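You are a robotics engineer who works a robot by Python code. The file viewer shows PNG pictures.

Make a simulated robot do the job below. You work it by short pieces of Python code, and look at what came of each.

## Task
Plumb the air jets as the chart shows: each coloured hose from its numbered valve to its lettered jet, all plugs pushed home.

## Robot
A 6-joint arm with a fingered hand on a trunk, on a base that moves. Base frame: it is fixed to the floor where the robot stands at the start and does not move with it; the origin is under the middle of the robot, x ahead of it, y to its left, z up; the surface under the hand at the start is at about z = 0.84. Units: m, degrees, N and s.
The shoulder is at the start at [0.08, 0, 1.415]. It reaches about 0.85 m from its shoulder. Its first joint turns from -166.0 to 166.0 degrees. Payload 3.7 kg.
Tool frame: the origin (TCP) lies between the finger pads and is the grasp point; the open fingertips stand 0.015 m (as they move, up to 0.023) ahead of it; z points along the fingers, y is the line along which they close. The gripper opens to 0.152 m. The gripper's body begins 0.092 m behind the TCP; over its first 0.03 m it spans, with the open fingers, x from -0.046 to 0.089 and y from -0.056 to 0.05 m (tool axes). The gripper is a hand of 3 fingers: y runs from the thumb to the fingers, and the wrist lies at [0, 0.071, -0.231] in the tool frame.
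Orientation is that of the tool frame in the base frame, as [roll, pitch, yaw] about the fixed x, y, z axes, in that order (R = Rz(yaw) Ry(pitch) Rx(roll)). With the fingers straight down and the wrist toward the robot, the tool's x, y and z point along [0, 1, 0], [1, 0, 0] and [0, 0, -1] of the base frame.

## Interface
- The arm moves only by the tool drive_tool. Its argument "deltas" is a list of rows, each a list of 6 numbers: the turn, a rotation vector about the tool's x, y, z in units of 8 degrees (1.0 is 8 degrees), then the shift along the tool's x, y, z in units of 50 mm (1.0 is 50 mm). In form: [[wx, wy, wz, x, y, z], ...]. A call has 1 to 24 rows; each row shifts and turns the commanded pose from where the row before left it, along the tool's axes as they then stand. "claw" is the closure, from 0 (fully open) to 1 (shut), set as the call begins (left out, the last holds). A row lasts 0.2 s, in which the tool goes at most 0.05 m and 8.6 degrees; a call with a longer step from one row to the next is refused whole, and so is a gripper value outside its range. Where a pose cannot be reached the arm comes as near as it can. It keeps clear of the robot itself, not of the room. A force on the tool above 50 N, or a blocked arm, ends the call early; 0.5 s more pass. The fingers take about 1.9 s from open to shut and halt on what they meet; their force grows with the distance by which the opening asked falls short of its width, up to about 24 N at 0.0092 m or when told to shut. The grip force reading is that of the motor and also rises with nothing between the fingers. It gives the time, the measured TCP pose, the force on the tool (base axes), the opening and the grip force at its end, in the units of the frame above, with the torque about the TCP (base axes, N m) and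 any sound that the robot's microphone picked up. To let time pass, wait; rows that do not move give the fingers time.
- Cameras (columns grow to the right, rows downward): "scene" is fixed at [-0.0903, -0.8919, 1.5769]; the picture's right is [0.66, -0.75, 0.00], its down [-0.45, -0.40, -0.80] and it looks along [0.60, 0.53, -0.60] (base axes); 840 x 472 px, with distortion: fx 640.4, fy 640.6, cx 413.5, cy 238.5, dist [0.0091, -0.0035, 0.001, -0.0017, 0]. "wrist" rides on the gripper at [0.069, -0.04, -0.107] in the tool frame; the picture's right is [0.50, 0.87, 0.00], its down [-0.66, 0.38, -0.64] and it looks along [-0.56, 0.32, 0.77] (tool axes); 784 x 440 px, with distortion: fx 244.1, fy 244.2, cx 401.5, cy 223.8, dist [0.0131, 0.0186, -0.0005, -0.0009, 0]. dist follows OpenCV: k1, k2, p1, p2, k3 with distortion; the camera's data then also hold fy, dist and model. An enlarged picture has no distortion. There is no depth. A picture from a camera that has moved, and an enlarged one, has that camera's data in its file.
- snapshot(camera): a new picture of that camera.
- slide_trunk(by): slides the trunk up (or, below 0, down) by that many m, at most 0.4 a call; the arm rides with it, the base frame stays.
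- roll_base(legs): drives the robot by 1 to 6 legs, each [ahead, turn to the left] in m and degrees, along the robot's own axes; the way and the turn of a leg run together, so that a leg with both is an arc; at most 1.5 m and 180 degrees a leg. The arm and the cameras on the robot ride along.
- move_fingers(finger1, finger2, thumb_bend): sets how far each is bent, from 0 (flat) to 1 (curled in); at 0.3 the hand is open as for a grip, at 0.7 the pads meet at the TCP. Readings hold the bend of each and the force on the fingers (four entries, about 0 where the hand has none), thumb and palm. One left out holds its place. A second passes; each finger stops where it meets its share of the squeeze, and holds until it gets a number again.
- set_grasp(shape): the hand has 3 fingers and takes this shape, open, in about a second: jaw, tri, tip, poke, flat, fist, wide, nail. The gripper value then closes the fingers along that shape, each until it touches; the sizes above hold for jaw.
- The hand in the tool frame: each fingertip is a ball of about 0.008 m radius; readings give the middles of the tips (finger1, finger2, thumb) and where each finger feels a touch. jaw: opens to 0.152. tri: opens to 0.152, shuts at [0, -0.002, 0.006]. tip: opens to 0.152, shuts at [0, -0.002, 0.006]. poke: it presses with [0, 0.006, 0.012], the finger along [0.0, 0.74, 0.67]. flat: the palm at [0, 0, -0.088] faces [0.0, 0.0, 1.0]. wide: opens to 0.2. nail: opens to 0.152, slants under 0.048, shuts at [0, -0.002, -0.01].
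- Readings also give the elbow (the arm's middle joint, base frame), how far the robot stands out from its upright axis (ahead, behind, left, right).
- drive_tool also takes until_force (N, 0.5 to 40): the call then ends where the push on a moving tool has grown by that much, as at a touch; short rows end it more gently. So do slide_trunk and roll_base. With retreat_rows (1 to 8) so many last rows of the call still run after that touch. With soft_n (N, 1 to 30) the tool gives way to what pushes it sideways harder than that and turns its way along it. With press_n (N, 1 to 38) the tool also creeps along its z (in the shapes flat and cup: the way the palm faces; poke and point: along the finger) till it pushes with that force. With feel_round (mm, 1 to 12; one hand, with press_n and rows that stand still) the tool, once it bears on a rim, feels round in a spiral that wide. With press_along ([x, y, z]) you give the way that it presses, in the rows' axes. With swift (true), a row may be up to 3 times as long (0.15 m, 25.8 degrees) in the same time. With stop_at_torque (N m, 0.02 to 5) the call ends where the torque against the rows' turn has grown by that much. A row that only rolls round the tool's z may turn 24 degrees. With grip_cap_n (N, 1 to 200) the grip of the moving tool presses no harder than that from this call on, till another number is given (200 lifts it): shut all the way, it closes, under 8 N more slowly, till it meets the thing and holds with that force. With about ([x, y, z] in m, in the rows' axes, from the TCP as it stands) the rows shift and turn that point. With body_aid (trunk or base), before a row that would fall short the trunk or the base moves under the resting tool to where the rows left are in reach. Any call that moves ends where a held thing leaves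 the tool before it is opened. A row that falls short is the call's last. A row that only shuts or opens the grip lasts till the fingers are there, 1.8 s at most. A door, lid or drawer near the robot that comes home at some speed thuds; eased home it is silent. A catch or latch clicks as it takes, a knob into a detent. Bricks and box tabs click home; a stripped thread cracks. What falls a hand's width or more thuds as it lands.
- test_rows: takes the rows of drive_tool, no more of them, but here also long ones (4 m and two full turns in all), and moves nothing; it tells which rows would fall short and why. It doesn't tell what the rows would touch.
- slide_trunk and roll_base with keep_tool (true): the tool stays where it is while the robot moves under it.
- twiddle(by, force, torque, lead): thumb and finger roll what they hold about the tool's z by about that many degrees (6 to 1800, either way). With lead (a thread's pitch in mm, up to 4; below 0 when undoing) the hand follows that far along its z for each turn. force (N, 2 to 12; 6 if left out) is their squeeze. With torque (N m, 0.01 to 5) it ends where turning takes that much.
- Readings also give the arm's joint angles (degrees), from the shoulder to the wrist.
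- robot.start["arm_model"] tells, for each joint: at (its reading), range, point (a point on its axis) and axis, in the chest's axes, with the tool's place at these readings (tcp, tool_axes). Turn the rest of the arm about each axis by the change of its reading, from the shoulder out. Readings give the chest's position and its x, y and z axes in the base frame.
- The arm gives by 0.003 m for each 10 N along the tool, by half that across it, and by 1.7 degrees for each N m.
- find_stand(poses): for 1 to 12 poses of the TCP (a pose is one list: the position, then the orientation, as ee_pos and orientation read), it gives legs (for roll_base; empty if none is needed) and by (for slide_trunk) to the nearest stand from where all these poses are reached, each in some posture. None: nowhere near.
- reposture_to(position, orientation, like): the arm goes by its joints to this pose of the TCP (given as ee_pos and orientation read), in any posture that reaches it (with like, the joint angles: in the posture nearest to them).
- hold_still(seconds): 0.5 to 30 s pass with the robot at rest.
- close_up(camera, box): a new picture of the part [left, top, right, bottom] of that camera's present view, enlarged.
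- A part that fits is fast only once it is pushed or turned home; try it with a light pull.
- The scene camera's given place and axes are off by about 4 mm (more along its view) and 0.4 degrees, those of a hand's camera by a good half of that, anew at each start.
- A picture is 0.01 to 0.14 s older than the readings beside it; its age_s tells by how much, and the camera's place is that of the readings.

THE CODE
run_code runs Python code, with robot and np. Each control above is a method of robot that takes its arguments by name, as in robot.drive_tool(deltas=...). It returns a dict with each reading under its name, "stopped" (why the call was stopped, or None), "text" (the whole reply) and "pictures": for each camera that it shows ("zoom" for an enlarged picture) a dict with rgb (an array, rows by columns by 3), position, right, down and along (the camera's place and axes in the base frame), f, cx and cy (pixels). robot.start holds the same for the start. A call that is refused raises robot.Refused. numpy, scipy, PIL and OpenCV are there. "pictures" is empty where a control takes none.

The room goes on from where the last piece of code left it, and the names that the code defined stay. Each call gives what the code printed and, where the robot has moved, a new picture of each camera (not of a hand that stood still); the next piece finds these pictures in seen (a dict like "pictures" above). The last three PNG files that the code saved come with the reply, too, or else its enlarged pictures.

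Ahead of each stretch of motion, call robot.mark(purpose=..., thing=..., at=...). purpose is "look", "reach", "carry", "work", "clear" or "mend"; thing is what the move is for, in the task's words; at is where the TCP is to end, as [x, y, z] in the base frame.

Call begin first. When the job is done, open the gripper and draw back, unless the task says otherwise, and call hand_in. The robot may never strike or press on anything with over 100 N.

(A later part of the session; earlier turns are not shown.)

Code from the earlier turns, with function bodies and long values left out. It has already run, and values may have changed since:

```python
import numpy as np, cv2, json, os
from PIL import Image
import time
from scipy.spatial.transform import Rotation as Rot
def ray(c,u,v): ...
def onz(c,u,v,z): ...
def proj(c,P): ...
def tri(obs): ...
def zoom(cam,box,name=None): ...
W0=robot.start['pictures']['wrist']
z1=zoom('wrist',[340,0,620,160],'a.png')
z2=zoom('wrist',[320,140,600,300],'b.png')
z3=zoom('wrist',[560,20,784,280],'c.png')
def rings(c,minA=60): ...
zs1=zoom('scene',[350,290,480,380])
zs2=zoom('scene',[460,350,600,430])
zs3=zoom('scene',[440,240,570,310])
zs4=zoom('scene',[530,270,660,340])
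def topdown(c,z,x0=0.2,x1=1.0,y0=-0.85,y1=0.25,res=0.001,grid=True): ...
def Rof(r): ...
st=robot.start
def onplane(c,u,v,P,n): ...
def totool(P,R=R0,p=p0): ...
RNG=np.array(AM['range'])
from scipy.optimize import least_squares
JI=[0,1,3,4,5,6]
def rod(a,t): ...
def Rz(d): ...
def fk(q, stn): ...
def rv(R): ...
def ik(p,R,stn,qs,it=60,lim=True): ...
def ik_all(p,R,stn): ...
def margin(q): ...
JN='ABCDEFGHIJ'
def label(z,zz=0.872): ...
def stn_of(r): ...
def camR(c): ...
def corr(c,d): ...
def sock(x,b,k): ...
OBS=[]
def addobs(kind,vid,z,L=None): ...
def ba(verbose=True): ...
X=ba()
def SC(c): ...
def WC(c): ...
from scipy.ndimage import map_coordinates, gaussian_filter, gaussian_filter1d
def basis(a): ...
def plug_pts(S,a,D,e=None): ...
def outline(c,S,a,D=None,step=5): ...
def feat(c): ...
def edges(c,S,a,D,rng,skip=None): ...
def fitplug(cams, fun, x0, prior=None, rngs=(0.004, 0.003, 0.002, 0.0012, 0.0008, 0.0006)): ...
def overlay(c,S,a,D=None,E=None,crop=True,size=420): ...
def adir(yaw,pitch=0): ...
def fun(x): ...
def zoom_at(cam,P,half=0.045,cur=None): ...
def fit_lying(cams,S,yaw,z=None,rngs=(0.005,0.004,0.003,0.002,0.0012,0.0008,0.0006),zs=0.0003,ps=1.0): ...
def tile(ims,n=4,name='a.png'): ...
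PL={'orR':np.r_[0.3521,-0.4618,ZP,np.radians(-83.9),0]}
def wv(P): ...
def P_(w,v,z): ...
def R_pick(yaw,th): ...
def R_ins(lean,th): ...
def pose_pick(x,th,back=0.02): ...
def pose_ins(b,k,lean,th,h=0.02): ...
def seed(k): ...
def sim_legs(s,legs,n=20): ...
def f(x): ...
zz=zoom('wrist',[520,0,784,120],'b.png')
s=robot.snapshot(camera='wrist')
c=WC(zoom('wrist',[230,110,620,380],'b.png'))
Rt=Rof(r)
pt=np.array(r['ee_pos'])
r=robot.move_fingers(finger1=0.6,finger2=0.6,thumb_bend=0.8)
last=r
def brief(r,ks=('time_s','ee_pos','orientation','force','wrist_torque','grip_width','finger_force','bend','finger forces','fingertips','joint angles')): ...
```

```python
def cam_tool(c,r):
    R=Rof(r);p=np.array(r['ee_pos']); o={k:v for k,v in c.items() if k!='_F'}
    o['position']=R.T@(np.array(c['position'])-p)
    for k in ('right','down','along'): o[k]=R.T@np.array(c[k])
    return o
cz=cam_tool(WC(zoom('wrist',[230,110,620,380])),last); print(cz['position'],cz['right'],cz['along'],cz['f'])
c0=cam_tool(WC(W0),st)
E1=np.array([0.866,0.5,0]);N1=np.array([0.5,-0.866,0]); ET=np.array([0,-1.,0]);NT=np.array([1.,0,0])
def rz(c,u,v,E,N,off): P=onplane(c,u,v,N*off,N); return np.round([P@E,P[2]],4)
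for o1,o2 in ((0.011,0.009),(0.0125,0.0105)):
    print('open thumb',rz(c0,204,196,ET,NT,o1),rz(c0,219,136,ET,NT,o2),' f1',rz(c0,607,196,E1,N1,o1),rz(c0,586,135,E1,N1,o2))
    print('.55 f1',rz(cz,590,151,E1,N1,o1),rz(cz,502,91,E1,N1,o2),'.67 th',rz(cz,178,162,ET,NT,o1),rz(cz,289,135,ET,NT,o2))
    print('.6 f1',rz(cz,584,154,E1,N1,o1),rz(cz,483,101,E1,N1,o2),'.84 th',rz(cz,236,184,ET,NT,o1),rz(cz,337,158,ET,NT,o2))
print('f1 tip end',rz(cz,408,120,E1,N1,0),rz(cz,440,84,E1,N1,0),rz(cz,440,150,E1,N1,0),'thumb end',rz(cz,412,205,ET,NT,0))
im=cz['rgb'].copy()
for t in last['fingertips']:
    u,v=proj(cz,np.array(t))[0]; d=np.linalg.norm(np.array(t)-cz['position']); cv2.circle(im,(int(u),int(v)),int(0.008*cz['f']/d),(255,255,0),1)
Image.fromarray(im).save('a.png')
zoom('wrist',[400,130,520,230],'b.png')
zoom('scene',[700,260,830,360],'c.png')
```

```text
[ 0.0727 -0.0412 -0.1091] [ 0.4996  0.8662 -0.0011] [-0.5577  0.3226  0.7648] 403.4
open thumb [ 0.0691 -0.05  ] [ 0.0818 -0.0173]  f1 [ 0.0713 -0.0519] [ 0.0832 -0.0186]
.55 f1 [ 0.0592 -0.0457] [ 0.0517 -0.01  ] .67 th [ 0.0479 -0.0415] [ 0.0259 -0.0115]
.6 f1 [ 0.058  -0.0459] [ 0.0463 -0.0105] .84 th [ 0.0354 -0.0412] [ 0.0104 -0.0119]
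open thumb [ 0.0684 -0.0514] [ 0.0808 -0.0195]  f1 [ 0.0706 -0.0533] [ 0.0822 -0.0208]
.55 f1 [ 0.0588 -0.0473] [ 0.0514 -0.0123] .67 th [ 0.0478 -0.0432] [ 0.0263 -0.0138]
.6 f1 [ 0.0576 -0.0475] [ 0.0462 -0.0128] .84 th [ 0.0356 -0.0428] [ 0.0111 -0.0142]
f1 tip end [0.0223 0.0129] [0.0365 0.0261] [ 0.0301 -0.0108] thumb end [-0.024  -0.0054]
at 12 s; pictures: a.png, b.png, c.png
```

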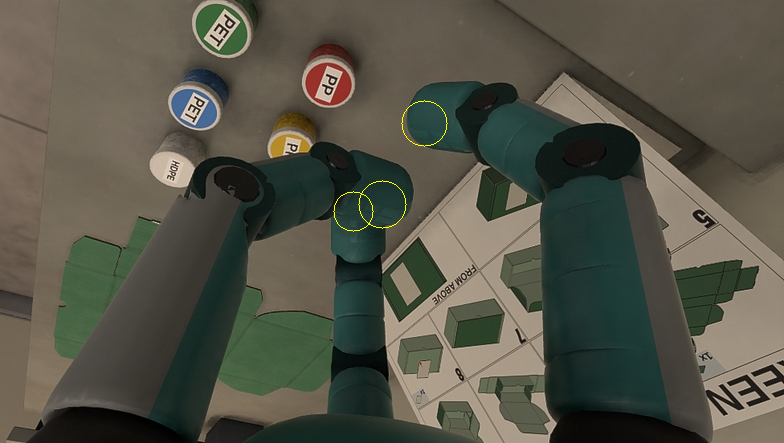

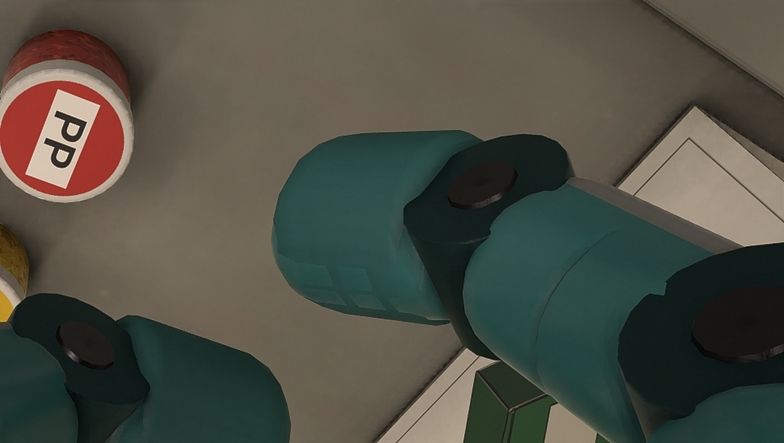

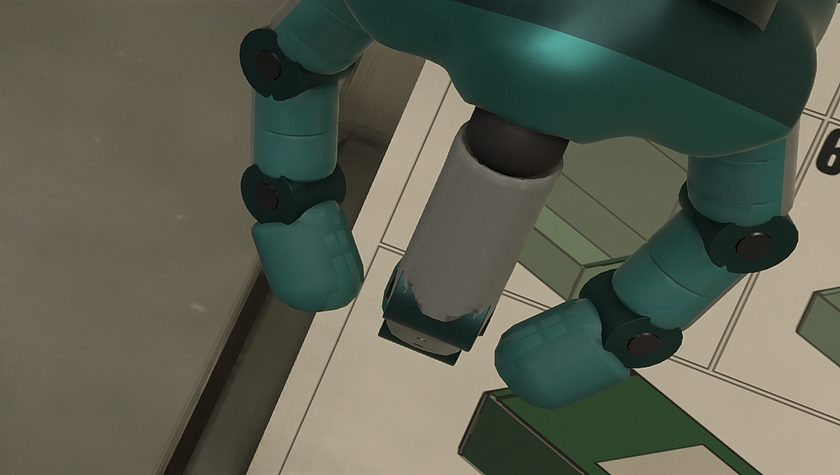

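```python
from scipy.spatial.transform import Slerp
ZT=0.8391
FB=np.array([0.3,0.55,0.6,0.65,0.67,0.84,1.0])
FJ1=np.array([[.070,-.052],[.059,-.047],[.0578,-.046],[.052,-.044],[.048,-.043],[.0355,-.042],[.028,-.042]])
FJ2=np.array([[.082,-.02],[.0515,-.012],[.046,-.012],[.036,-.012],[.030,-.012],[.011,-.013],[.001,-.018]])
FTP=np.array([[.084,.006],[.035,.008],[.0275,.007],[.0175,.006],[.012,.005],[-.0117,-.0113],[-.02,-.03]])
ED=[np.array([0.866,0.5,0]),np.array([-0.866,0.5,0]),np.array([0,-1.,0])]
def hand_spheres(bends):
    S=[];N=[]
    for i,b in enumerate(bends):
        P=[np.array([0.035,-0.097])]+[np.array([np.interp(b,FB,T[:,0]),np.interp(b,FB,T[:,1])]) for T in (FJ1,FJ2,FTP)]
        rad=[0.013,0.0135,0.0115,0.008]
        for j in range(3):
            for t in np.linspace(0,1,4)[(1 if j else 0):]:
                q=P[j]*(1-t)+P[j+1]*t; S.append(np.r_[ED[i]*q[0]+[0,0,q[1]],rad[j]*(1-t)+rad[j+1]*t]); N.append('f%d.%s'%(i+1,'tip' if j==2 and t>0.3 else j))
    for s,n in (([0,0,-0.125,0.047],'body'),([0,0.02,-0.165,0.042],'flange'),([0,0.045,-0.2,0.042],'flange'),([0,0.071,-0.231,0.048],'wrist'),([0.075,-0.043,-0.116,0.02],'cam'),([0.055,-0.032,-0.12,0.008],'cam')):
        S.append(s);N.append(n)
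    return np.array(S),N
def sd_box(P,lo,hi):
    lo=np.array(lo);hi=np.array(hi); d=np.maximum(lo-P,P-hi); return np.linalg.norm(np.maximum(d,0),axis=1)+np.minimum(d.max(1),0)
FILLED={}   # (b,k)->colour
def env(P):
    Q=wv(P); o={}
    o['table']=sd_box(Q,[0.238,-0.152,0.80],[0.91,2.0,ZT])
    o['jets']=sd_box(Q,[0.347,0.374,ZT],[0.404,0.769,0.8757]); o['nozzles']=sd_box(Q,[0.328,0.39,ZT+0.012],[0.35,0.745,ZT+0.025])
    o['valves']=sd_box(Q,[0.547,0.372,ZT],[0.603,0.767,0.8755]); o['coils']=sd_box(Q,[0.6,0.385,ZT],[0.632,0.75,0.872])
    ca,sa=np.cos(np.radians(29.5)),np.sin(np.radians(29.5)); dw=Q[:,0]-0.487; dz=Q[:,2]-0.841
    o['chart']=sd_box(np.stack([dw*ca-dz*sa,Q[:,1],dw*sa+dz*ca],1),[-0.002,-0.132,0],[0.006,0.303,0.305])
    o['chartfoot']=np.minimum(sd_box(Q,[0.485,-0.132,ZT],[0.675,0.305,ZT+0.004]),sd_box(Q,[0.6,-0.1,ZT],[0.675,0.22,1.0]))
    o['wall']=0.925-Q[:,0]
    o['poster']=sd_box(Q,[0.61,0.85,ZT],[0.9,1.4,1.25])
    o['jars']=sd_box(Q,[0.3,0.92,ZT],[0.5,1.2,0.9])
    for (b,k) in FILLED:
        s=wv(sock(X,b,k)); dr=np.hypot(Q[:,0]-s[0],Q[:,1]-s[1])-0.007; dz=Q[:,2]-s[2]-0.03
        o['plug%s'%(JN[k] if b==0 else k+1)]=np.hypot(np.maximum(dr,0),np.maximum(dz,0))+np.minimum(np.maximum(dr,dz),0)
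    return o
def clearance(p,R,bends,q=None,stn=None):
    S,N=hand_spheres(bends); P=S[:,:3]@R.T+p; rad=S[:,3]; N=list(N)
    if q is not None:
        pts=fk(q,stn)[2]; ex=[]
        for a,b,ra,rb,n in ((1,2,0.065,0.062,'upper'),(3,4,0.045,0.042,'fore')):
            for t in np.linspace(0,1,6): ex.append(np.r_[pts[a]*(1-t)+pts[b]*t,ra*(1-t)+rb*t]); N.append(n)
        ex=np.array(ex); P=np.vstack([P,ex[:,:3]]); rad=np.r_[rad,ex[:,3]]
    out={}
    for k,d in env(P).items():
        d=d-rad; i=int(np.argmin(d)); out[k]=(d[i],N[i])
    return out
def path(ways,start,v=0.04,w=7.5,sm=0.7,ease=True):
    # ways: list of (p,R[,speed factor]); returns poses, one per row
    W=[start]+list(ways); ps=[];rs=[];dt=0.05
    for A,B in zip(W[:-1],W[1:]):
        k=B[2] if len(B)>2 else 1.0; d=rv(B[1]@A[1].T)
        L=max(np.linalg.norm(B[0]-A[0])/v,np.degrees(np.linalg.norm(d))/w)/k; n=max(1,int(np.ceil(L/dt)))
        for t in np.arange(n)/n: ps.append(A[0]*(1-t)+B[0]*t); rs.append(Rot.from_rotvec(d*t).as_matrix()@A[1])
    ps.append(W[-1][0]); rs.append(W[-1][1]); ps=np.array(ps); Q=Rot.from_matrix(np.array(rs)).as_quat()
    for i in range(1,len(Q)):
        if Q[i]@Q[i-1]<0: Q[i]*=-1
    A=np.hstack([ps,Q]); pad=int(3*sm/dt)+1
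    if sm>0:
        e=int(0.8*sm/dt) if ease else 0
        A=np.vstack([np.repeat(A[:1],e,0),A,np.repeat(A[-1:],e,0)])
        Bq=np.pad(A,((pad,pad),(0,0)),mode='reflect',reflect_type='odd'); A=gaussian_filter1d(Bq,sm/dt,axis=0,truncate=3)[pad:-pad]
    n=max(1,int(np.ceil((len(A)-1)*dt))); ti=np.linspace(0,len(A)-1,n+1)[1:]
    out=[np.array([np.interp(t,np.arange(len(A)),A[:,j]) for j in range(7)]) for t in ti]
    out=[(a[:3],Rot.from_quat(a[3:]).as_matrix()) for a in out]; out[-1]=(np.array(W[-1][0]),W[-1][1]); return out
def rows_of(poses,start):
    p,R=start[:2]; rows=[]
    for pn,Rn in poses:
        rows.append([float(a) for a in np.r_[np.degrees(rv(R.T@Rn))/8,R.T@(pn-p)/0.05]]); p,R=pn,Rn
    return rows
def cur(r=None):
    r=r or last; return np.array(r['ee_pos']),Rof(r)
def check(poses,bends=None,q=None,stn=None,show=0.02,quiet=False):
    q=np.array(last['joint angles']) if q is None else q; stn=stn or stn_of(last); bends=bends or last['bend']; worst={}; mm=99; em=0; dq=0
    for i,(p,R) in enumerate(poses):
        qn,e=ik(p,R,stn,q,lim=False); dq=max(dq,np.abs(qn-q).max()); q=qn; em=max(em,e)
        if margin(q)<mm: mm=margin(q); mq=(i,np.round(q[JI]).astype(int).tolist())
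        for k,(d,n) in clearance(p,R,bends,q,stn).items():
            if d<worst.get(k,(9,))[0]: worst[k]=(round(float(d),4),n,i)
    if not quiet: print('rows',len(poses),'ikerr %.4f'%em,'margin %.0f'%mm,mq,'max dq %.0f'%dq,'end',np.round(q[JI]).astype(int).tolist(),{k:v for k,v in worst.items() if v[0]<show})
    return q,mm,em,worst
def go(poses,start=None,**kw):
    global last
    rows=rows_of(poses,start or cur()); n=int(np.ceil(len(rows)/24)); m=int(np.ceil(len(rows)/n))
    for i in range(n):
        r=robot.drive_tool(deltas=rows[i*m:(i+1)*m],**kw); last=r
        if r['stopped']: break
    p,R=cur(); print('  err mm',np.round((p-poses[-1][0])*1000,1),'deg',np.round(np.degrees(rv(R@poses[-1][1].T)),2)); brief(r,('time_s','ee_pos','force','wrist_torque','bend','finger forces','joint angles','chest position'))
    return r
def mark(purpose,thing,p): robot.mark(purpose=purpose,thing=thing,at=[round(float(a),4) for a in p])
TH=50
pk,Rk=pose_pick(PL['teR'],TH)
hov=pk+[0,0,0.035]
P1=path([(hov+[0,0,0.06],Rk),(hov,Rk,0.6)],cur()); check(P1,[0.62,0.62,1.0])
print(robot.test_rows(deltas=rows_of(P1,cur()))['text'])
print(clearance(pk,Rk,[0.625,0.625,1.0])['jets'])
for nm,c,rr in (('start',W0,st),('now',seen['wrist'],last),('zoom',zoom('wrist',[230,110,620,380]),last)):
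    t=cam_tool(c,rr); print(nm,t['position'],t['along'])
```

```text
rows 17 ikerr 0.0000 margin -76 (12, [26, 75, -74, -111, -77, 1]) max dq 17 end [25, 62, -61, -115, -80, -1] {'jets': (0.0042, 'f1.1', 16)}
would fall short: row 2, 3 (row 2: joint 5 at its end (1 is at the shoulder); short by 0.011 m and 5.0 degrees; another posture of the arm reaches the last pose; with body_aid the robot looks for a place from which the rows are in reach)
fingertips at the last pose, as now bent (base frame): [[0.496, -0.68, 0.879], [0.544, -0.675, 0.879], [0.519, -0.668, 0.895]]
(np.float64(-0.013891236147585516), 'f1.0')
start [ 0.0705 -0.04   -0.1066] [-0.5563  0.3213  0.7663]
now [ 0.0713 -0.0404 -0.1077] [-0.5573  0.3225  0.7651]
zoom [ 0.0713 -0.0404 -0.1077] [-0.5573  0.3225  0.7651]
at 12 s; pictures: scene, wrist, 054_zoom.png
```

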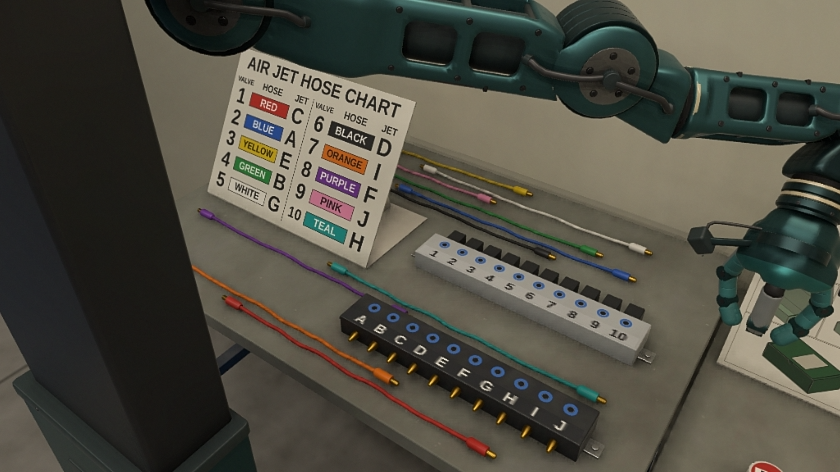

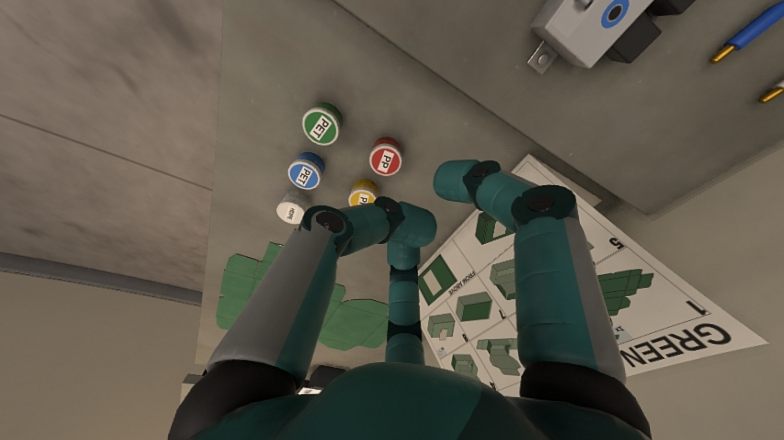

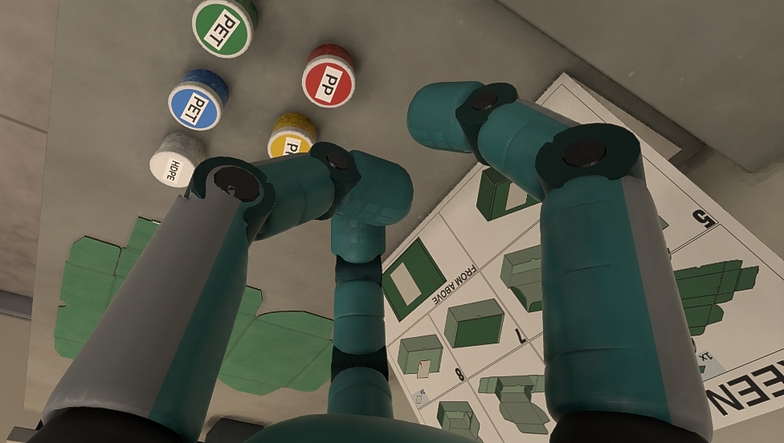

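```python
CH={'red':(0,2),'blue':(1,0),'yellow':(2,4),'green':(3,1),'white':(4,6),'black':(5,3),'orange':(6,8),'purple':(7,5),'pink':(8,9),'teal':(9,7)}
names=list(CH)
from functools import lru_cache
def search(pre,first=()):
    @lru_cache(None)
    def best(done):
        if len(done)==10: return 0,()
        V={CH[n][0] for n in done}; J={CH[n][1] for n in done}; out=(99,())
        for n in names:
            if n in done or any(b==n and a not in done for a,b in pre): continue
            if len(done)<len(first) and n!=first[len(done)]: continue
            v,j=CH[n]; cv=(v-1 in V and v+1 in V); cj=(j-1 in J and j+1 in J)
            c,o=best(frozenset(done|{n})); c+=cv+cj
            if c<out[0]: out=(c,(n+('*v' if cv else '')+('*j' if cj else ''),)+o)
        return out
    return best(frozenset())
pre=[('purple','teal'),('blue','black'),('white','pink')]
print(search([])); print(search(pre)); print(search(pre+[('blue','green'),('green','pink')]))
for f in [('purple','teal'),('red',),('red','purple','teal'),('orange','purple','teal'),('red','orange','purple','teal')]: print(f,search(pre,f),search(pre+[('blue','green'),('green','pink')],f))
for k in PL:
    row=[]
    for th in (50,55,60):
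        p,R=pose_pick(PL[k],th); c=clearance(p,R,[0.62,0.62,1.0]); row.append({a:(round(float(b[0]),3),b[1]) for a,b in c.items() if b[0]<0.006 and a!='table'})
    print(k,row)
c=SC(seen['scene']); z=SC(zoom('scene',[660,200,790,300],'a.png'))
```

```text
(3, ('red', 'blue', 'black', 'yellow', 'green*j', 'orange', 'purple', 'white*v', 'pink', 'teal*j'))
(3, ('red', 'blue', 'black', 'yellow', 'green*j', 'orange', 'purple', 'white*v', 'pink', 'teal*j'))
(3, ('red', 'blue', 'black', 'yellow', 'green*j', 'orange', 'purple', 'white*v', 'pink', 'teal*j'))
('purple', 'teal') (4, ('purple', 'teal', 'blue', 'yellow', 'green', 'red', 'white*j', 'black*j', 'orange*v', 'pink*v')) (4, ('purple', 'teal', 'blue', 'yellow', 'green', 'red', 'white*j', 'black*j', 'orange*v', 'pink*v'))
('red',) (3, ('red', 'blue', 'black', 'yellow', 'green*j', 'orange', 'purple', 'white*v', 'pink', 'teal*j')) (3, ('red', 'blue', 'black', 'yellow', 'green*j', 'orange', 'purple', 'white*v', 'pink', 'teal*j'))
('red', 'purple', 'teal') (5, ('red', 'purple', 'teal', 'blue', 'yellow', 'green*j', 'white*j', 'black*j', 'orange*v', 'pink*v')) (5, ('red', 'purple', 'teal', 'blue', 'yellow', 'green*j', 'white*j', 'black*j', 'orange*v', 'pink*v'))
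('orange', 'purple', 'teal') (4, ('orange', 'purple', 'teal', 'blue', 'yellow', 'green', 'red', 'white*j', 'black*v*j', 'pink*v')) (4, ('orange', 'purple', 'teal', 'blue', 'yellow', 'green', 'red', 'white*j', 'black*v*j', 'pink*v'))
('red', 'orange', 'purple', 'teal') (5, ('red', 'orange', 'purple', 'teal', 'blue', 'yellow', 'green*j', 'white*j', 'black*v*j', 'pink*v')) (5, ('red', 'orange', 'purple', 'teal', 'blue', 'yellow', 'green*j', 'white*j', 'black*v*j', 'pink*v'))
orR [{'jets': (-0.014, 'f2.0'), 'nozzles': (-0.015, 'f2.1')}, {'jets': (-0.013, 'f2.1'), 'nozzles': (-0.016, 'f2.1')}, {'jets': (-0.013, 'f2.1'), 'nozzles': (-0.018, 'f2.1')}]
redR [{'jets': (0.004, 'f2.0'), 'nozzles': (-0.008, 'f2.1')}, {'jets': (0.005, 'f2.0'), 'nozzles': (-0.006, 'f2.1')}, {'jets': (0.006, 'f2.0'), 'nozzles': (-0.005, 'f2.1')}]
redL [{}, {}, {}]
orL [{}, {}, {}]
puL [{}, {}, {}]
teL [{'chart': (-0.006, 'f1.1'), 'chartfoot': (-0.001, 'f1.tip')}, {'chart': (-0.005, 'f1.1'), 'chartfoot': (0.0, 'f1.tip')}, {'chart': (-0.004, 'f1.1'), 'chartfoot': (0.001, 'f1.tip')}]
teR [{'jets': (-0.014, 'f1.0')}, {'jets': (-0.012, 'f1.1')}, {'jets': (-0.012, 'f1.1')}]
bkR [{}, {}, {}]
blR [{}, {}, {}]
grR [{}, {}, {}]
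pkR [{}, {}, {}]
whR [{}, {}, {}]
yeR [{'wall': (0.002, 'f2.0')}, {'wall': (0.002, 'f2.0')}, {'wall': (0.002, 'f2.0')}]
at 12 s; pictures: a.png
```

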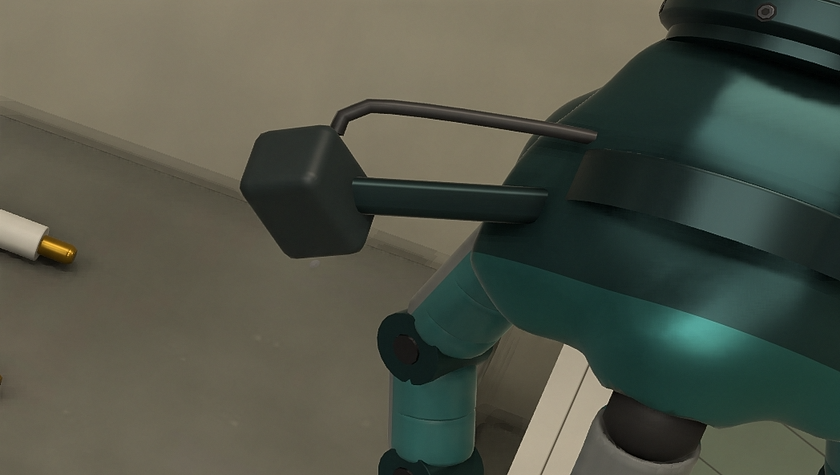

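```python
def qnow(stn=None):
    p,R=cur(); return ik(p,R,stn or stn_of(last),last['joint angles'],lim=False)[0]
def jway(qa,qb,stn,n=10,lift=0.0):
    out=[]
    for t in np.linspace(0,1,n+1)[1:]:
        p,R=fk(qa*(1-t)+qb*t,stn)[:2]; out.append((p+[0,0,lift*np.sin(np.pi*t)],R))
    return out
def Q6(*a): return np.array([a[0],a[1],0,a[2],a[3],a[4],a[5]],float)
TH=55
stn=stn_of(last)
pk,Rk=pose_pick(PL['puL'],TH); hov=pk+[0,0,0.03]
qb,e=ik(hov+[0,0,0.07],Rk,stn,Q6(-50,10,70,85,-50,90)); print(qb,e)
qm=Q6(5,0,105,20,-85,20); print(wv(fk(qm,stn)[0]))
W=jway(qnow(),qm,stn,6)+jway(qm,qb,stn,6)+[(hov,Rk,0.6)]
P1=path(W,cur(),v=0.046,w=8); check(P1,[0.62,0.62,1.0],show=0.06)
print(np.round([wv(p) for p,R in P1],3))
rows=rows_of(P1,cur()); print(np.abs(np.linalg.norm(np.array(rows)[:,:3],axis=1)).max(),np.linalg.norm(np.array(rows)[:,3:],axis=1).max())
```

```text
[-49.4043  10.0517   0.      92.3149  57.141  -48.8988 121.8489] 1.1628738686962243e-07
[0.6458 0.4106 0.9306]
rows 32 ikerr 0.0000 margin -79 (15, [1, 76, -77, 133, -32, -107]) max dq 49 end [-49, 64, -49, 135, -64, 11] {'table': (0.0289, 'f1.tip', 31), 'valves': (0.039, 'f3.0', 13), 'coils': (0.0341, 'f3.0', 12), 'chart': (-0.0231, 'body', 17), 'chartfoot': (-0.0445, 'f1.1', 21), 'poster': (-0.0162, 'f2.0', 4)}
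[[ 0.479  0.888  1.044]
 [ 0.511  0.875  1.025]
 [ 0.545  0.859  1.004]
 [ 0.578  0.837  0.984]
 [ 0.609  0.811  0.966]
 [ 0.638  0.782  0.95 ]
 [ 0.661  0.747  0.937]
 [ 0.681  0.709  0.926]
 [ 0.694  0.668  0.918]
 [ 0.701  0.625  0.913]
 [ 0.702  0.582  0.911]
 [ 0.696  0.539  0.912]
 [ 0.686  0.497  0.915]
 [ 0.669  0.457  0.921]
 [ 0.655  0.419  0.928]
 [ 0.652  0.381  0.932]
 [ 0.654  0.343  0.934]
 [ 0.653  0.305  0.935]
 [ 0.648  0.267  0.934]
 [ 0.638  0.229  0.934]
 [ 0.625  0.192  0.933]
 [ 0.607  0.155  0.933]
 [ 0.587  0.12   0.934]
 [ 0.564  0.087  0.935]
 [ 0.538  0.055  0.938]
 [ 0.511  0.025  0.941]
 [ 0.481 -0.003  0.947]
 [ 0.451 -0.028  0.951]
 [ 0.43  -0.045  0.946]
 [ 0.424 -0.049  0.926]
 [ 0.424 -0.05   0.903]
 [ 0.424 -0.05   0.888]]
0.962221352261728 0.8833811338601202
at 12 s; pictures: none, as the robot has not moved
```

```python
def body_pts(q,stn,HS):
    p,R,pts,_=fk(q,stn); P=HS[:,:3]@R.T+p; t=np.linspace(0,1,4)[:,None]
    A=np.vstack([P,pts[1]*(1-t)+pts[2]*t,pts[3]*(1-t)+pts[4]*t]); rad=np.r_[HS[:,3],[0.064]*4,[0.045]*4]
    return p,R,A,rad
ZONE=[]  # extra soft boxes in w,v,z (hose arches)
def opt_way(qa,qb,stn,bends,cl=0.04,n=18,zmin=None,init=None):
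    HS=hand_spheres(bends)[0]; HS=HS[[0,3,6,9,10,13,16,19,20,23,26,29,30,31,32,33,34]]; ts=np.linspace(0,1,n+1)[:,None]
    Bz=np.hstack([(1-ts)**3,3*ts*(1-ts)**2,3*ts**2*(1-ts),ts**3])
    def dist(A,rad):
        d=np.min(list(env(A).values()),0)
        for lo,hi in ZONE: d=np.minimum(d,sd_box(wv(A),lo,hi))
        # own column
        Rb=Rz(stn[2]); Lc=(A-[stn[0],stn[1],0])@Rb; dc=sd_box(Lc,[-0.25,-0.1,0],[-0.055,0.1,1.7]); m=(np.arange(len(A))%(len(HS)+8))<len(HS)
        return np.where(m,np.minimum(d,dc-0.03),d)-rad
    def Qs(x):
        c=np.zeros((2,7)); c[:,JI]=x.reshape(2,6); return Bz@np.vstack([qa,c,qb])
    da=dist(*body_pts(qa,stn,HS)[2:]); db=dist(*body_pts(qb,stn,HS)[2:])
    need=np.minimum(cl,np.minimum(da+ts*0.25,db+(1-ts)*0.25))
    mg=np.minimum(12,np.minimum(margin(qa)+ts*40,margin(qb)+(1-ts)*40))
    def res(x):
        Q=Qs(x); B=[body_pts(q,stn,HS) for q in Q]; P=np.array([b[0] for b in B])
        d=dist(np.vstack([b[2] for b in B]),np.concatenate([b[3] for b in B])).reshape(n+1,-1)
        rot=np.array([rv(B[i+1][1]@B[i][1].T) for i in range(n)])
        r=[(np.diff(P,axis=0)/0.045).ravel(),(np.degrees(rot)/8).ravel(),(np.diff(Q,axis=0)/18).ravel(),(np.maximum(need-d,0)/0.004).ravel(),
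           (np.maximum(mg-(Q-RNG[:,0]),0)[:,JI]/1.5).ravel(),(np.maximum(mg-(RNG[:,1]-Q),0)[:,JI]/1.5).ravel(),np.maximum(np.minimum(25,np.minimum(qa[3]+ts[:,0]*80,qb[3]+(1-ts[:,0])*80))-Q[:,3],0)/2,np.maximum(Q[:,5]+15,0)/3]
        if zmin is not None: r.append(np.maximum(np.minimum(zmin,np.minimum(P[0,2]+ts[:,0]*0.6,P[-1,2]+(1-ts[:,0])*0.6))-P[:,2],0)/0.005)
        return np.concatenate(r)
    x0=np.r_[((2*qa+qb)/3)[JI],((qa+2*qb)/3)[JI]]
    if init is not None: x0=x0+np.tile(init,2)
    s=least_squares(res,x0,x_scale=10,max_nfev=40,diff_step=None)
    return [fk(q,stn)[:2] for q in Qs(s.x)[1:]]
t0=time.time()
W=opt_way(qnow(),qb,stn,[0.6,0.6,0.85],cl=0.06,init=[0,-40,50,0,0,0])+[(hov,Rk,0.6)]; print(time.time()-t0)
P1=path(W,cur(),v=0.048,w=8.2); check(P1,[0.6,0.6,0.85],show=0.06)
print(np.round([wv(p) for p,R in P1],3)[::2])
rows=rows_of(P1,cur()); print(robot.test_rows(deltas=rows[:24])['text'])
```

```text
1.948077917098999
rows 29 ikerr 0.0000 margin -110 (16, [0, 76, -108, 138, -58, -87]) max dq 64 end [-49, 64, -49, 135, -64, 11] {'table': (0.0275, 'f1.tip', 28), 'chart': (0.0285, 'f1.1', 28), 'chartfoot': (0.0354, 'f1.1', 28), 'poster': (0.0475, 'wrist', 0), 'jars': (0.0595, 'f2.tip', 4)}
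[[ 0.464  0.901  1.041]
 [ 0.481  0.909  0.995]
 [ 0.507  0.88   0.961]
 [ 0.533  0.807  0.945]
 [ 0.545  0.715  0.945]
 [ 0.541  0.622  0.951]
 [ 0.523  0.532  0.956]
 [ 0.496  0.445  0.957]
 [ 0.465  0.358  0.952]
 [ 0.44   0.269  0.943]
 [ 0.425  0.177  0.936]
 [ 0.421  0.085  0.938]
 [ 0.422 -0.006  0.949]
 [ 0.424 -0.049  0.928]
 [ 0.424 -0.05   0.888]]
every row is in reach
fingertips at the last pose, as now bent (base frame): [[0.448, 0.0, 0.931], [0.401, -0.006, 0.927], [0.424, -0.009, 0.946]]
at 12 s; pictures: scene, wrist
```

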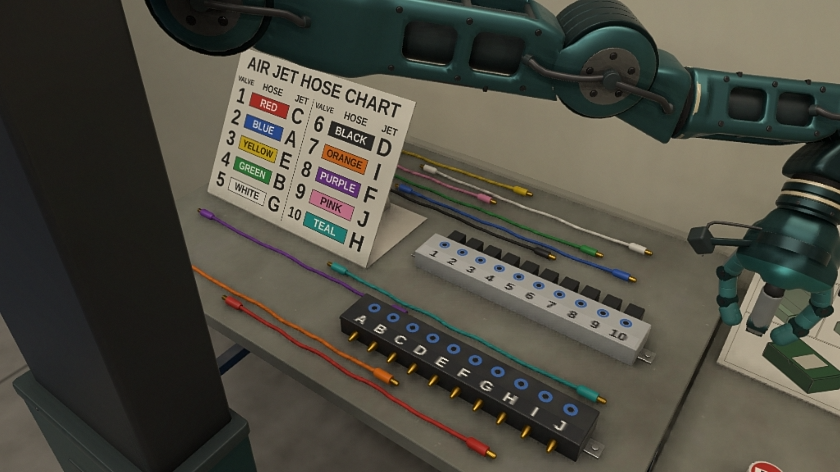

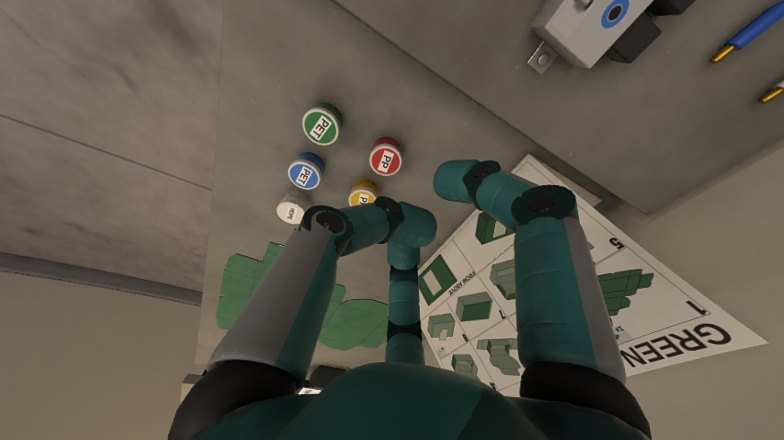

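```python
def ik(p,R,stn,qs,it=60,lim=True):
    q=np.array(qs,float); q[3]=max(q[3],18)
    for k in range(it):
        pp,RR,pts,axs=fk(q,stn)
        e=np.r_[p-pp,0.25*rv(R@RR.T)]
        if np.linalg.norm(e)<2e-5: break
        J=np.vstack([np.cross(axs,pp-pts).T,0.25*axs.T])
        dq=J.T@np.linalg.solve(J@J.T+1e-5*np.eye(6),e); m=np.abs(dq).max()
        if m>0.3: dq*=0.3/m
        q[JI]+=np.degrees(dq); q[3]=max(q[3],14.5)
        if lim: q=np.clip(q,RNG[:,0],RNG[:,1])
    return q,np.linalg.norm(e)
W=opt_way(qnow(),qb,stn,[0.6,0.6,0.85],cl=0.06,zmin=0.99,init=[0,-40,50,0,0,0])+[(hov,Rk,0.6)]
P1=path(W,cur(),v=0.048,w=8.2); q,mm,em,wo=check(P1,[0.6,0.6,0.85],show=0.06)
tr=robot.test_rows(deltas=rows_of(P1,cur())[:24])['text']; print(tr)
def wrist_rings(vid,boxes=None,cur_=None):
    c=cur_ or robot.snapshot(camera='wrist')['pictures']['wrist']; cc=WC(c); n=0; got=set()
    pts=[(b,k,sock(X,b,k)) for b in (0,1) for k in range(10)]
    vis=[(b,k,P,proj(cc,P)[0]) for b,k,P in pts if (P-cc['position'])@cc['along']>0.05]
    vis=[v for v in vis if 5<v[3][0]<779 and 5<v[3][1]<435]
    while vis:
        u,v=vis[0][3]; x0=int(np.clip(u-110,0,784-220)); y0=int(np.clip(v-62,0,440-124)); z=zoom('wrist',[x0,y0,x0+220,y0+124]); zc=WC(z); L=[]
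        for e in rings(z):
            d=[np.linalg.norm(onz(zc,e[0],e[1],P[2])-P) for b,k,P in pts]; i=int(np.argmin(d))
            if d[i]<0.012 and pts[i][:2] not in got: L.append((pts[i][0],pts[i][1],e[0],e[1])); got.add(pts[i][:2])
        addobs('w',vid,z,L)
        vis=[w for w in vis[1:] if not (x0+14<w[3][0]<x0+206 and y0+14<w[3][1]<y0+110)]
    return sorted(got)
if mm>0 and tr.startswith('every'):
    mark('reach','purple hose plug',pk)
    go(P1[:13]); print(wrist_rings(2))
```

```text
rows 33 ikerr 0.0000 margin 7 (0, [56, 69, 19, -30, -108, -58]) max dq 9 end [-49, 11, 76, 71, -42, 102] {'table': (0.0275, 'f1.tip', 32), 'chart': (0.0285, 'f1.1', 32), 'chartfoot': (0.0354, 'f1.1', 32), 'poster': (0.0534, 'wrist', 0)}
every row is in reach
fingertips at the last pose, as now bent (base frame): [[0.516, -0.168, 1.029], [0.472, -0.171, 1.01], [0.488, -0.176, 1.035]]
  err mm [-2.3  2.3 -4.4] deg [-0.2  -0.05 -0.04]
stopped: None | time_s 15.3 | ee_pos [0.6333, -0.6425, 1.0175] | force [0.1, 0.1, 0.3] | wrist_torque [-0.01, -0.04, 0.02] | bend [0.6, 0.6, 0.83] | finger forces [0.0, 0.0, 0.0, 0.0, 0.1, 0.1] | joint angles [55.6, 8.9, 0.0, 107.6, 42.1, -103.7, 9.6] | chest position [0.1498, -0.3968, 1.4163]
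   extra: {"joints allow a turn about the tool's z of": [160.0, -180.0]}
[(1, 5), (1, 6), (1, 7), (1, 8), (1, 9)]
at 15 s; pictures: scene, wrist, 062_zoom.png, 063_zoom.png, 064_zoom.png
```

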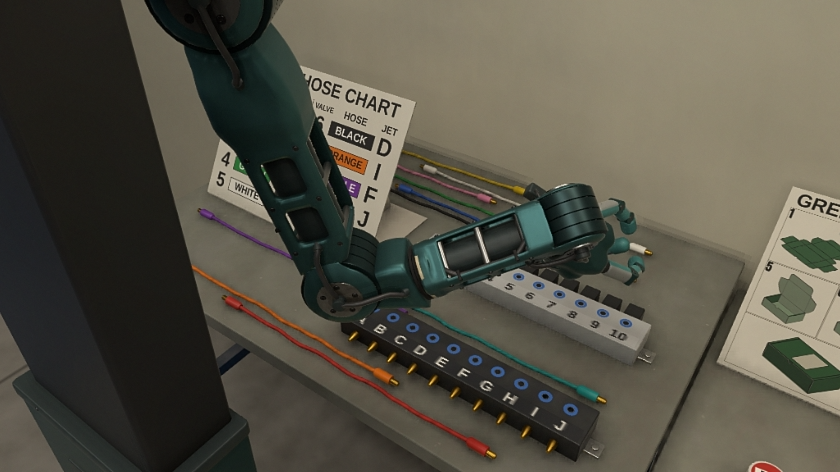

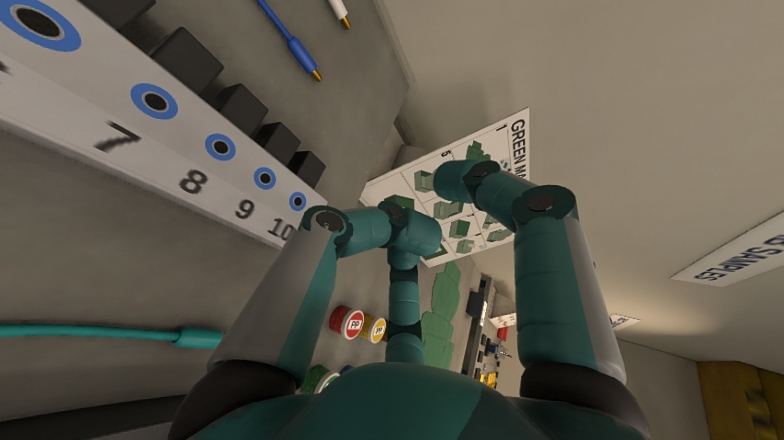

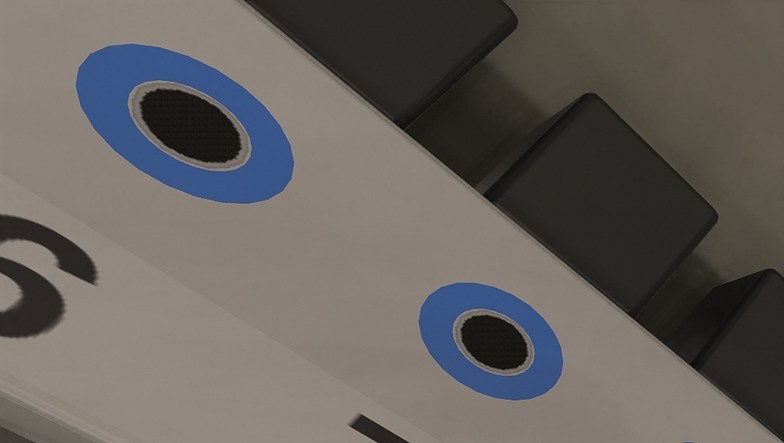

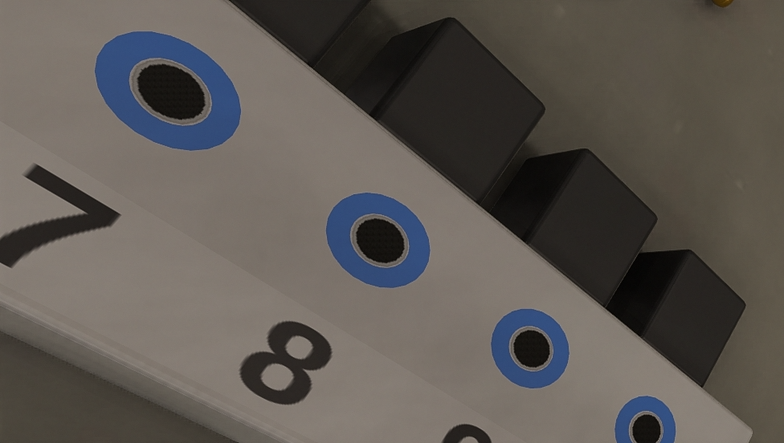

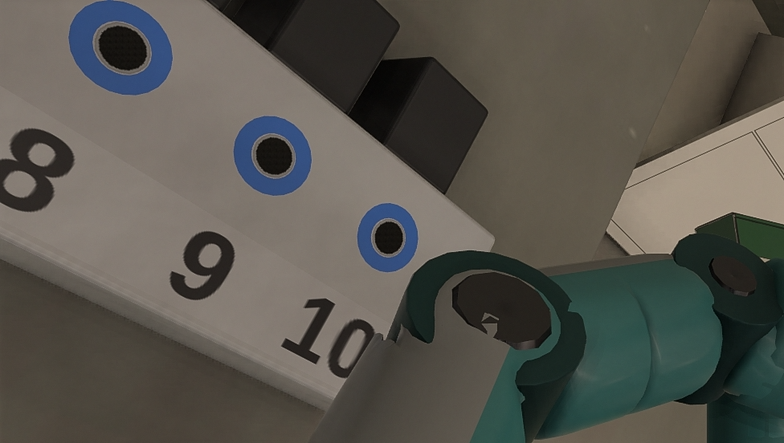

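```python
def rings(c,minA=60):
    im=cv2.GaussianBlur(c['rgb'],(0,0),0.8); hsv=cv2.cvtColor(im,cv2.COLOR_RGB2HSV)
    m=((hsv[...,0]>98)&(hsv[...,0]<118)&(hsv[...,1]>85)&(hsv[...,2]>55)).astype(np.uint8)
    cs,h=cv2.findContours(m,cv2.RETR_CCOMP,cv2.CHAIN_APPROX_NONE); out=[]
    for i,k in enumerate(cs):
        if h[0][i][3]==-1 and h[0][i][2]!=-1 and cv2.contourArea(k)>minA and len(k)>8:
            k=k[:,0,:].astype(float)
            if k.min()<1 or k[:,0].max()>m.shape[1]-2 or k[:,1].max()>m.shape[0]-2: continue
            d=np.outer((k[:,0]-c['cx'])/c['f'],c['right'])+np.outer((k[:,1]-c['cy'])/c['f'],c['down'])+c['along']
            P=c['position']+d*((0.8755-c['position'][2])/d[:,2])[:,None]
            s=np.linalg.lstsq(np.c_[2*P[:,:2],np.ones(len(P))],(P[:,:2]**2).sum(1),rcond=None)[0]; rr=np.linalg.norm(P[:,:2]-s[:2],axis=1)
            if 0.008<rr.mean()<0.012 and rr.std()<0.00025:
                u,v=proj(c,np.r_[s[:2],0.8755])[0]; out.append((u,v,rr.mean(),rr.std()))
    return out
OBS.clear()
for z in (zs1,zs2,zs3,zs4): addobs('s',0,z)
addobs('s',0,zoom('scene',[520,275,660,345]))
for z in (z1,z2,z3): addobs('w',0,z)
addobs('w',1,zz)
print(wrist_rings(2))
def ba(verbose=True):
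    vids=sorted({o[1] for o in OBS if o[0]=='w'})
    def res(x):
        r=[]
        for kind,vid,c,L in OBS:
            if kind=='s': cc=corr(c,x[9:15])
            else:
                j=21+6*vids.index(vid); cc=corr(c,x[15:21]+x[j:j+6])
            uv=proj(cc,np.array([sock(x,b,k) for b,k,_,_ in L]))
            r.append(((uv-np.array([[u,v] for _,_,u,v in L]))/0.5).ravel())
        r.append(x[9:12]/np.array([.003,.003,.005])); r.append(x[12:15]/np.radians(0.3))
        r.append(x[15:18]/np.array([.0018,.0018,.003])); r.append(x[18:21]/np.radians(0.18))
        r.append(x[21:]/np.tile([.001]*3+[np.radians(0.12)]*3,len(vids)))
        r.append([(x[2]-x[6])/0.0005,(x[3]-x[7])/0.0005])
        return np.concatenate(r)
    x0=np.r_[X[:21],np.zeros(6*len(vids))]
    s=least_squares(res,x0,x_scale=0.001,loss='soft_l1',f_scale=2)
    C=np.linalg.inv(s.jac.T@s.jac); sd=np.sqrt(np.diag(C))
    if verbose:
        print('blocks',s.x[:9],'\n sd',sd[:9]); print('scene',s.x[9:12],np.degrees(s.x[12:15])); print('wrist',s.x[15:18],np.degrees(s.x[18:21]),'sd',sd[15:18]); print('rms',np.sqrt(np.mean(s.fun**2)), 'views',np.round(s.x[21:].reshape(-1,6)[:,:3]*1000,1).tolist()[-6:])
    return s.x
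X=ba()
print(cam_tool(seen['wrist'],last)['position'])
check(P1[13:],show=0.05)
mark('reach','purple hose plug',pk)
go(P1[13:])
print(cam_tool(robot.snapshot(camera='wrist')['pictures']['wrist'],last)['position'])
```

```text
[(1, 5), (1, 6), (1, 7), (1, 8), (1, 9)]
blocks [ 0.4379 -0.526   0.877   0.1009  0.6367 -0.5057  0.8766  0.1011  0.037 ] 
 sd [0.0013 0.0018 0.0021 0.0021 0.0014 0.002  0.0022 0.0022 0.0001]
scene [0.0004 0.0025 0.0029] [-0.2514  0.2153 -0.034 ]
wrist [-0.0009 -0.0003 -0.0023] [-0.0128 -0.0636  0.1407] sd [0.0011 0.001  0.0024]
rms 0.2849686637848722 views [[-0.6, -0.1, 0.1], [0.2, 0.3, 0.1], [0.1, -0.4, -0.4]]
[ 0.0711 -0.0395 -0.1073]
rows 20 ikerr 0.0000 margin 11 (0, [52, 6, 113, 46, -104, 18]) max dq 9 end [-50, 11, 76, 71, -42, 102] {'table': (0.0275, 'f1.tip', 19), 'chart': (0.0285, 'f1.1', 19), 'chartfoot': (0.0354, 'f1.1', 19)}
  err mm [ 4.2 -1.5  5.9] deg [0.4  0.04 0.16]
stopped: None | time_s 19.8 | ee_pos [0.4207, 0.0915, 0.8941] | force [-0.3, -0.2, -0.2] | wrist_torque [0.01, 0.03, 0.01] | bend [0.6, 0.6, 0.85] | finger forces [0.0, 0.0, 0.0, 0.0, 0.0, 0.0] | joint angles [-48.6, 10.7, 0.0, 77.1, 70.7, -43.3, 102.9] | chest position [0.1499, -0.3956, 1.4164]
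   extra: {"joints allow a turn about the tool's z of": [30.0, -310.0]}
[ 0.0701 -0.0417 -0.1069]
at 20 s; pictures: scene, wrist, 068_zoom.png, 069_zoom.png, 070_zoom.png
```

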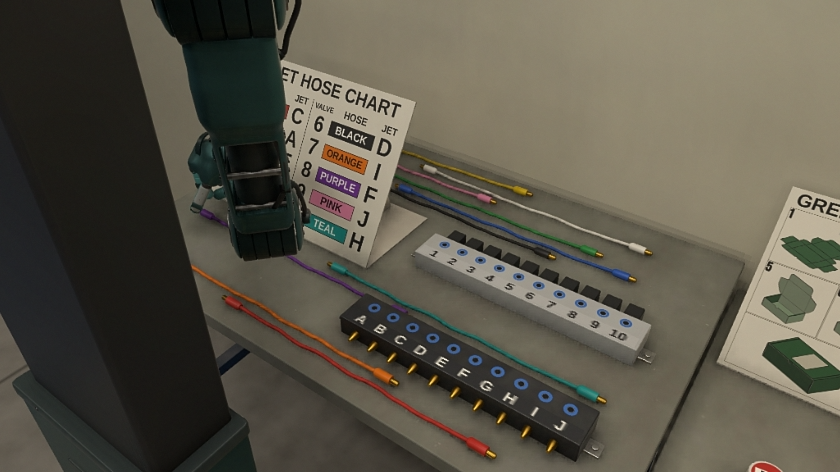

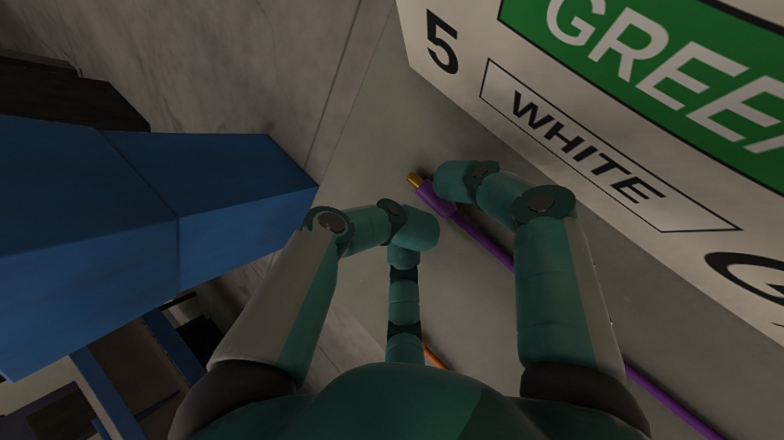

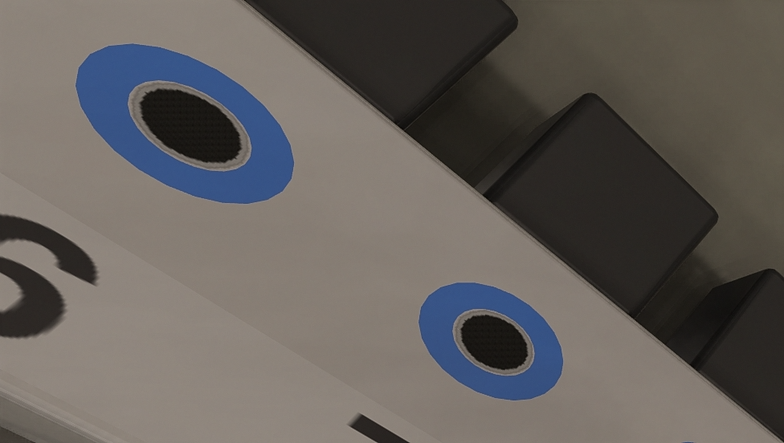

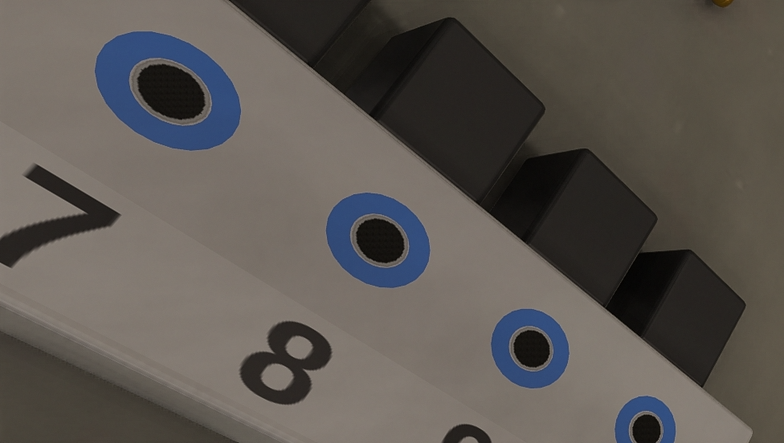

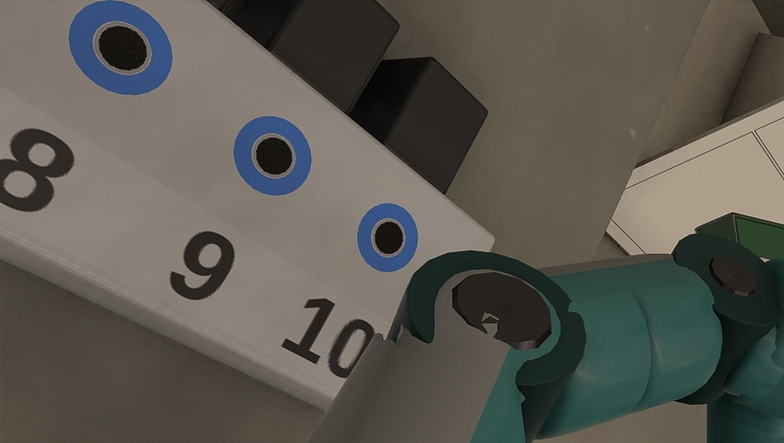

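```python
CMD=(P1[-1][0]+np.array([2.3,-2.3,4.4])/1000, Rot.from_rotvec(np.radians([0.2,0.05,0.04])).as_matrix()@P1[-1][1])
def go(poses,**kw):
    global last,CMD
    rows=rows_of(poses,CMD); n=int(np.ceil(len(rows)/24)); m=int(np.ceil(len(rows)/n))
    for i in range(n):
        r=robot.drive_tool(deltas=rows[i*m:(i+1)*m],**kw); last=r
        if r['stopped']: break
    p,R=cur(); print('  err mm',np.round((p-poses[-1][0])*1000,1),'deg',np.round(np.degrees(rv(R@poses[-1][1].T)),2)); brief(r,('time_s','ee_pos','force','wrist_torque','bend','finger forces','joint angles','chest position'))
    CMD=(p,R) if (r['stopped'] or 'press_n' in kw or 'soft_n' in kw) else (poses[-1][0],poses[-1][1])
    return r
def wsnap(): return robot.snapshot(camera='wrist')['pictures']['wrist']
x=PL['puL']; cw=zoom_at('wrist',x[:3],0.04); cs=zoom_at('scene',x[:3])
xx,info,ims=fit_lying([cw],x[:3],x[3],zs=0.01,ps=0.5); print('wrist only',xx,info['n'],info['med'])
x2,info,im2=fit_lying([cw,cs],xx[:3],xx[3],zs=0.01,ps=0.5,rngs=(0.003,0.002,0.0012,0.0008,0.0006)); print('both',x2,info['n'],info['med'])
tile(ims+im2); Image.fromarray(cw['rgb']).save('b.png')
```

```text
wrist only [ 0.4161  0.104   0.8473  1.6792 -0.    ] [95] 0.06531074904550714
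both [0.4154 0.1044 0.8458 1.6766 0.0001] [94, 42] 0.06008200756501669
at 20 s; pictures: a.png, b.png
```

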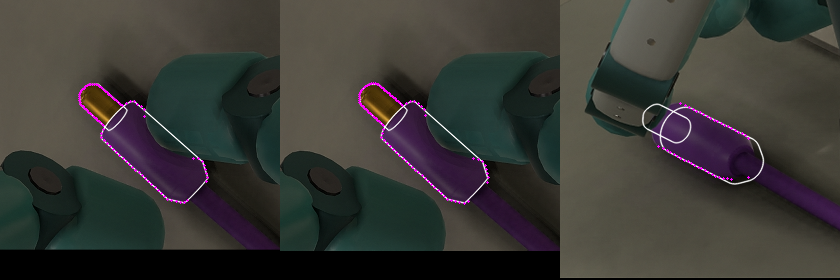

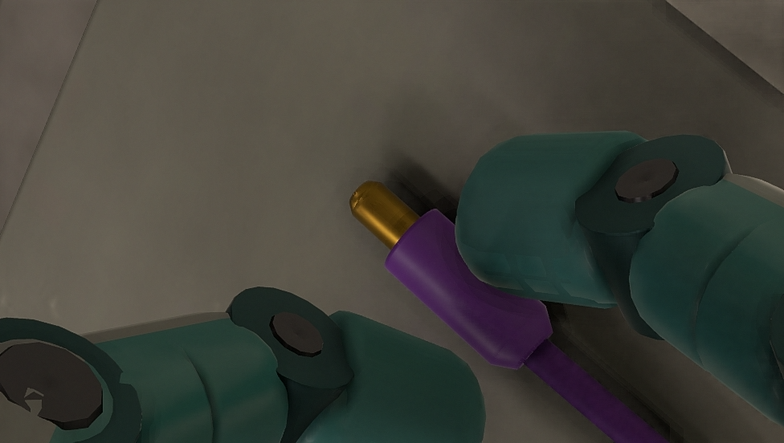

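```python
xp=np.r_[0.4156,0.1043,0.8462,1.678,0]
r=robot.move_fingers(finger1=0.62,finger2=0.62,thumb_bend=1.0); last=r; brief(r)
zoom('wrist',[290,130,530,290],'a.png')
print(cam_tool(wsnap(),last)['position'])
```

```text
stopped: None | time_s 21.0 | ee_pos [0.4209, 0.0911, 0.8938] | orientation [-144.7, 0.0, 5.9] | force [-1.2, 0.2, 0.1] | wrist_torque [0.0, 0.06, -0.05] | grip_width 0.0386 | finger_force 0.0 | bend [0.62, 0.62, 1.0] | finger forces [0.1, 0.0, 0.0, 0.0, 0.1, 0.0] | fingertips [[0.0217, 0.012, 0.007], [-0.0216, 0.0124, 0.0071], [0.0004, 0.0291, -0.0388]] | joint angles [-48.5, 10.7, 0.0, 77.1, 70.6, -43.3, 102.9]
   extra: {'mean force': [0.28, -0.07, 0.08]}
[ 0.07   -0.0416 -0.107 ]
at 21 s; pictures: scene, wrist, a.png
```

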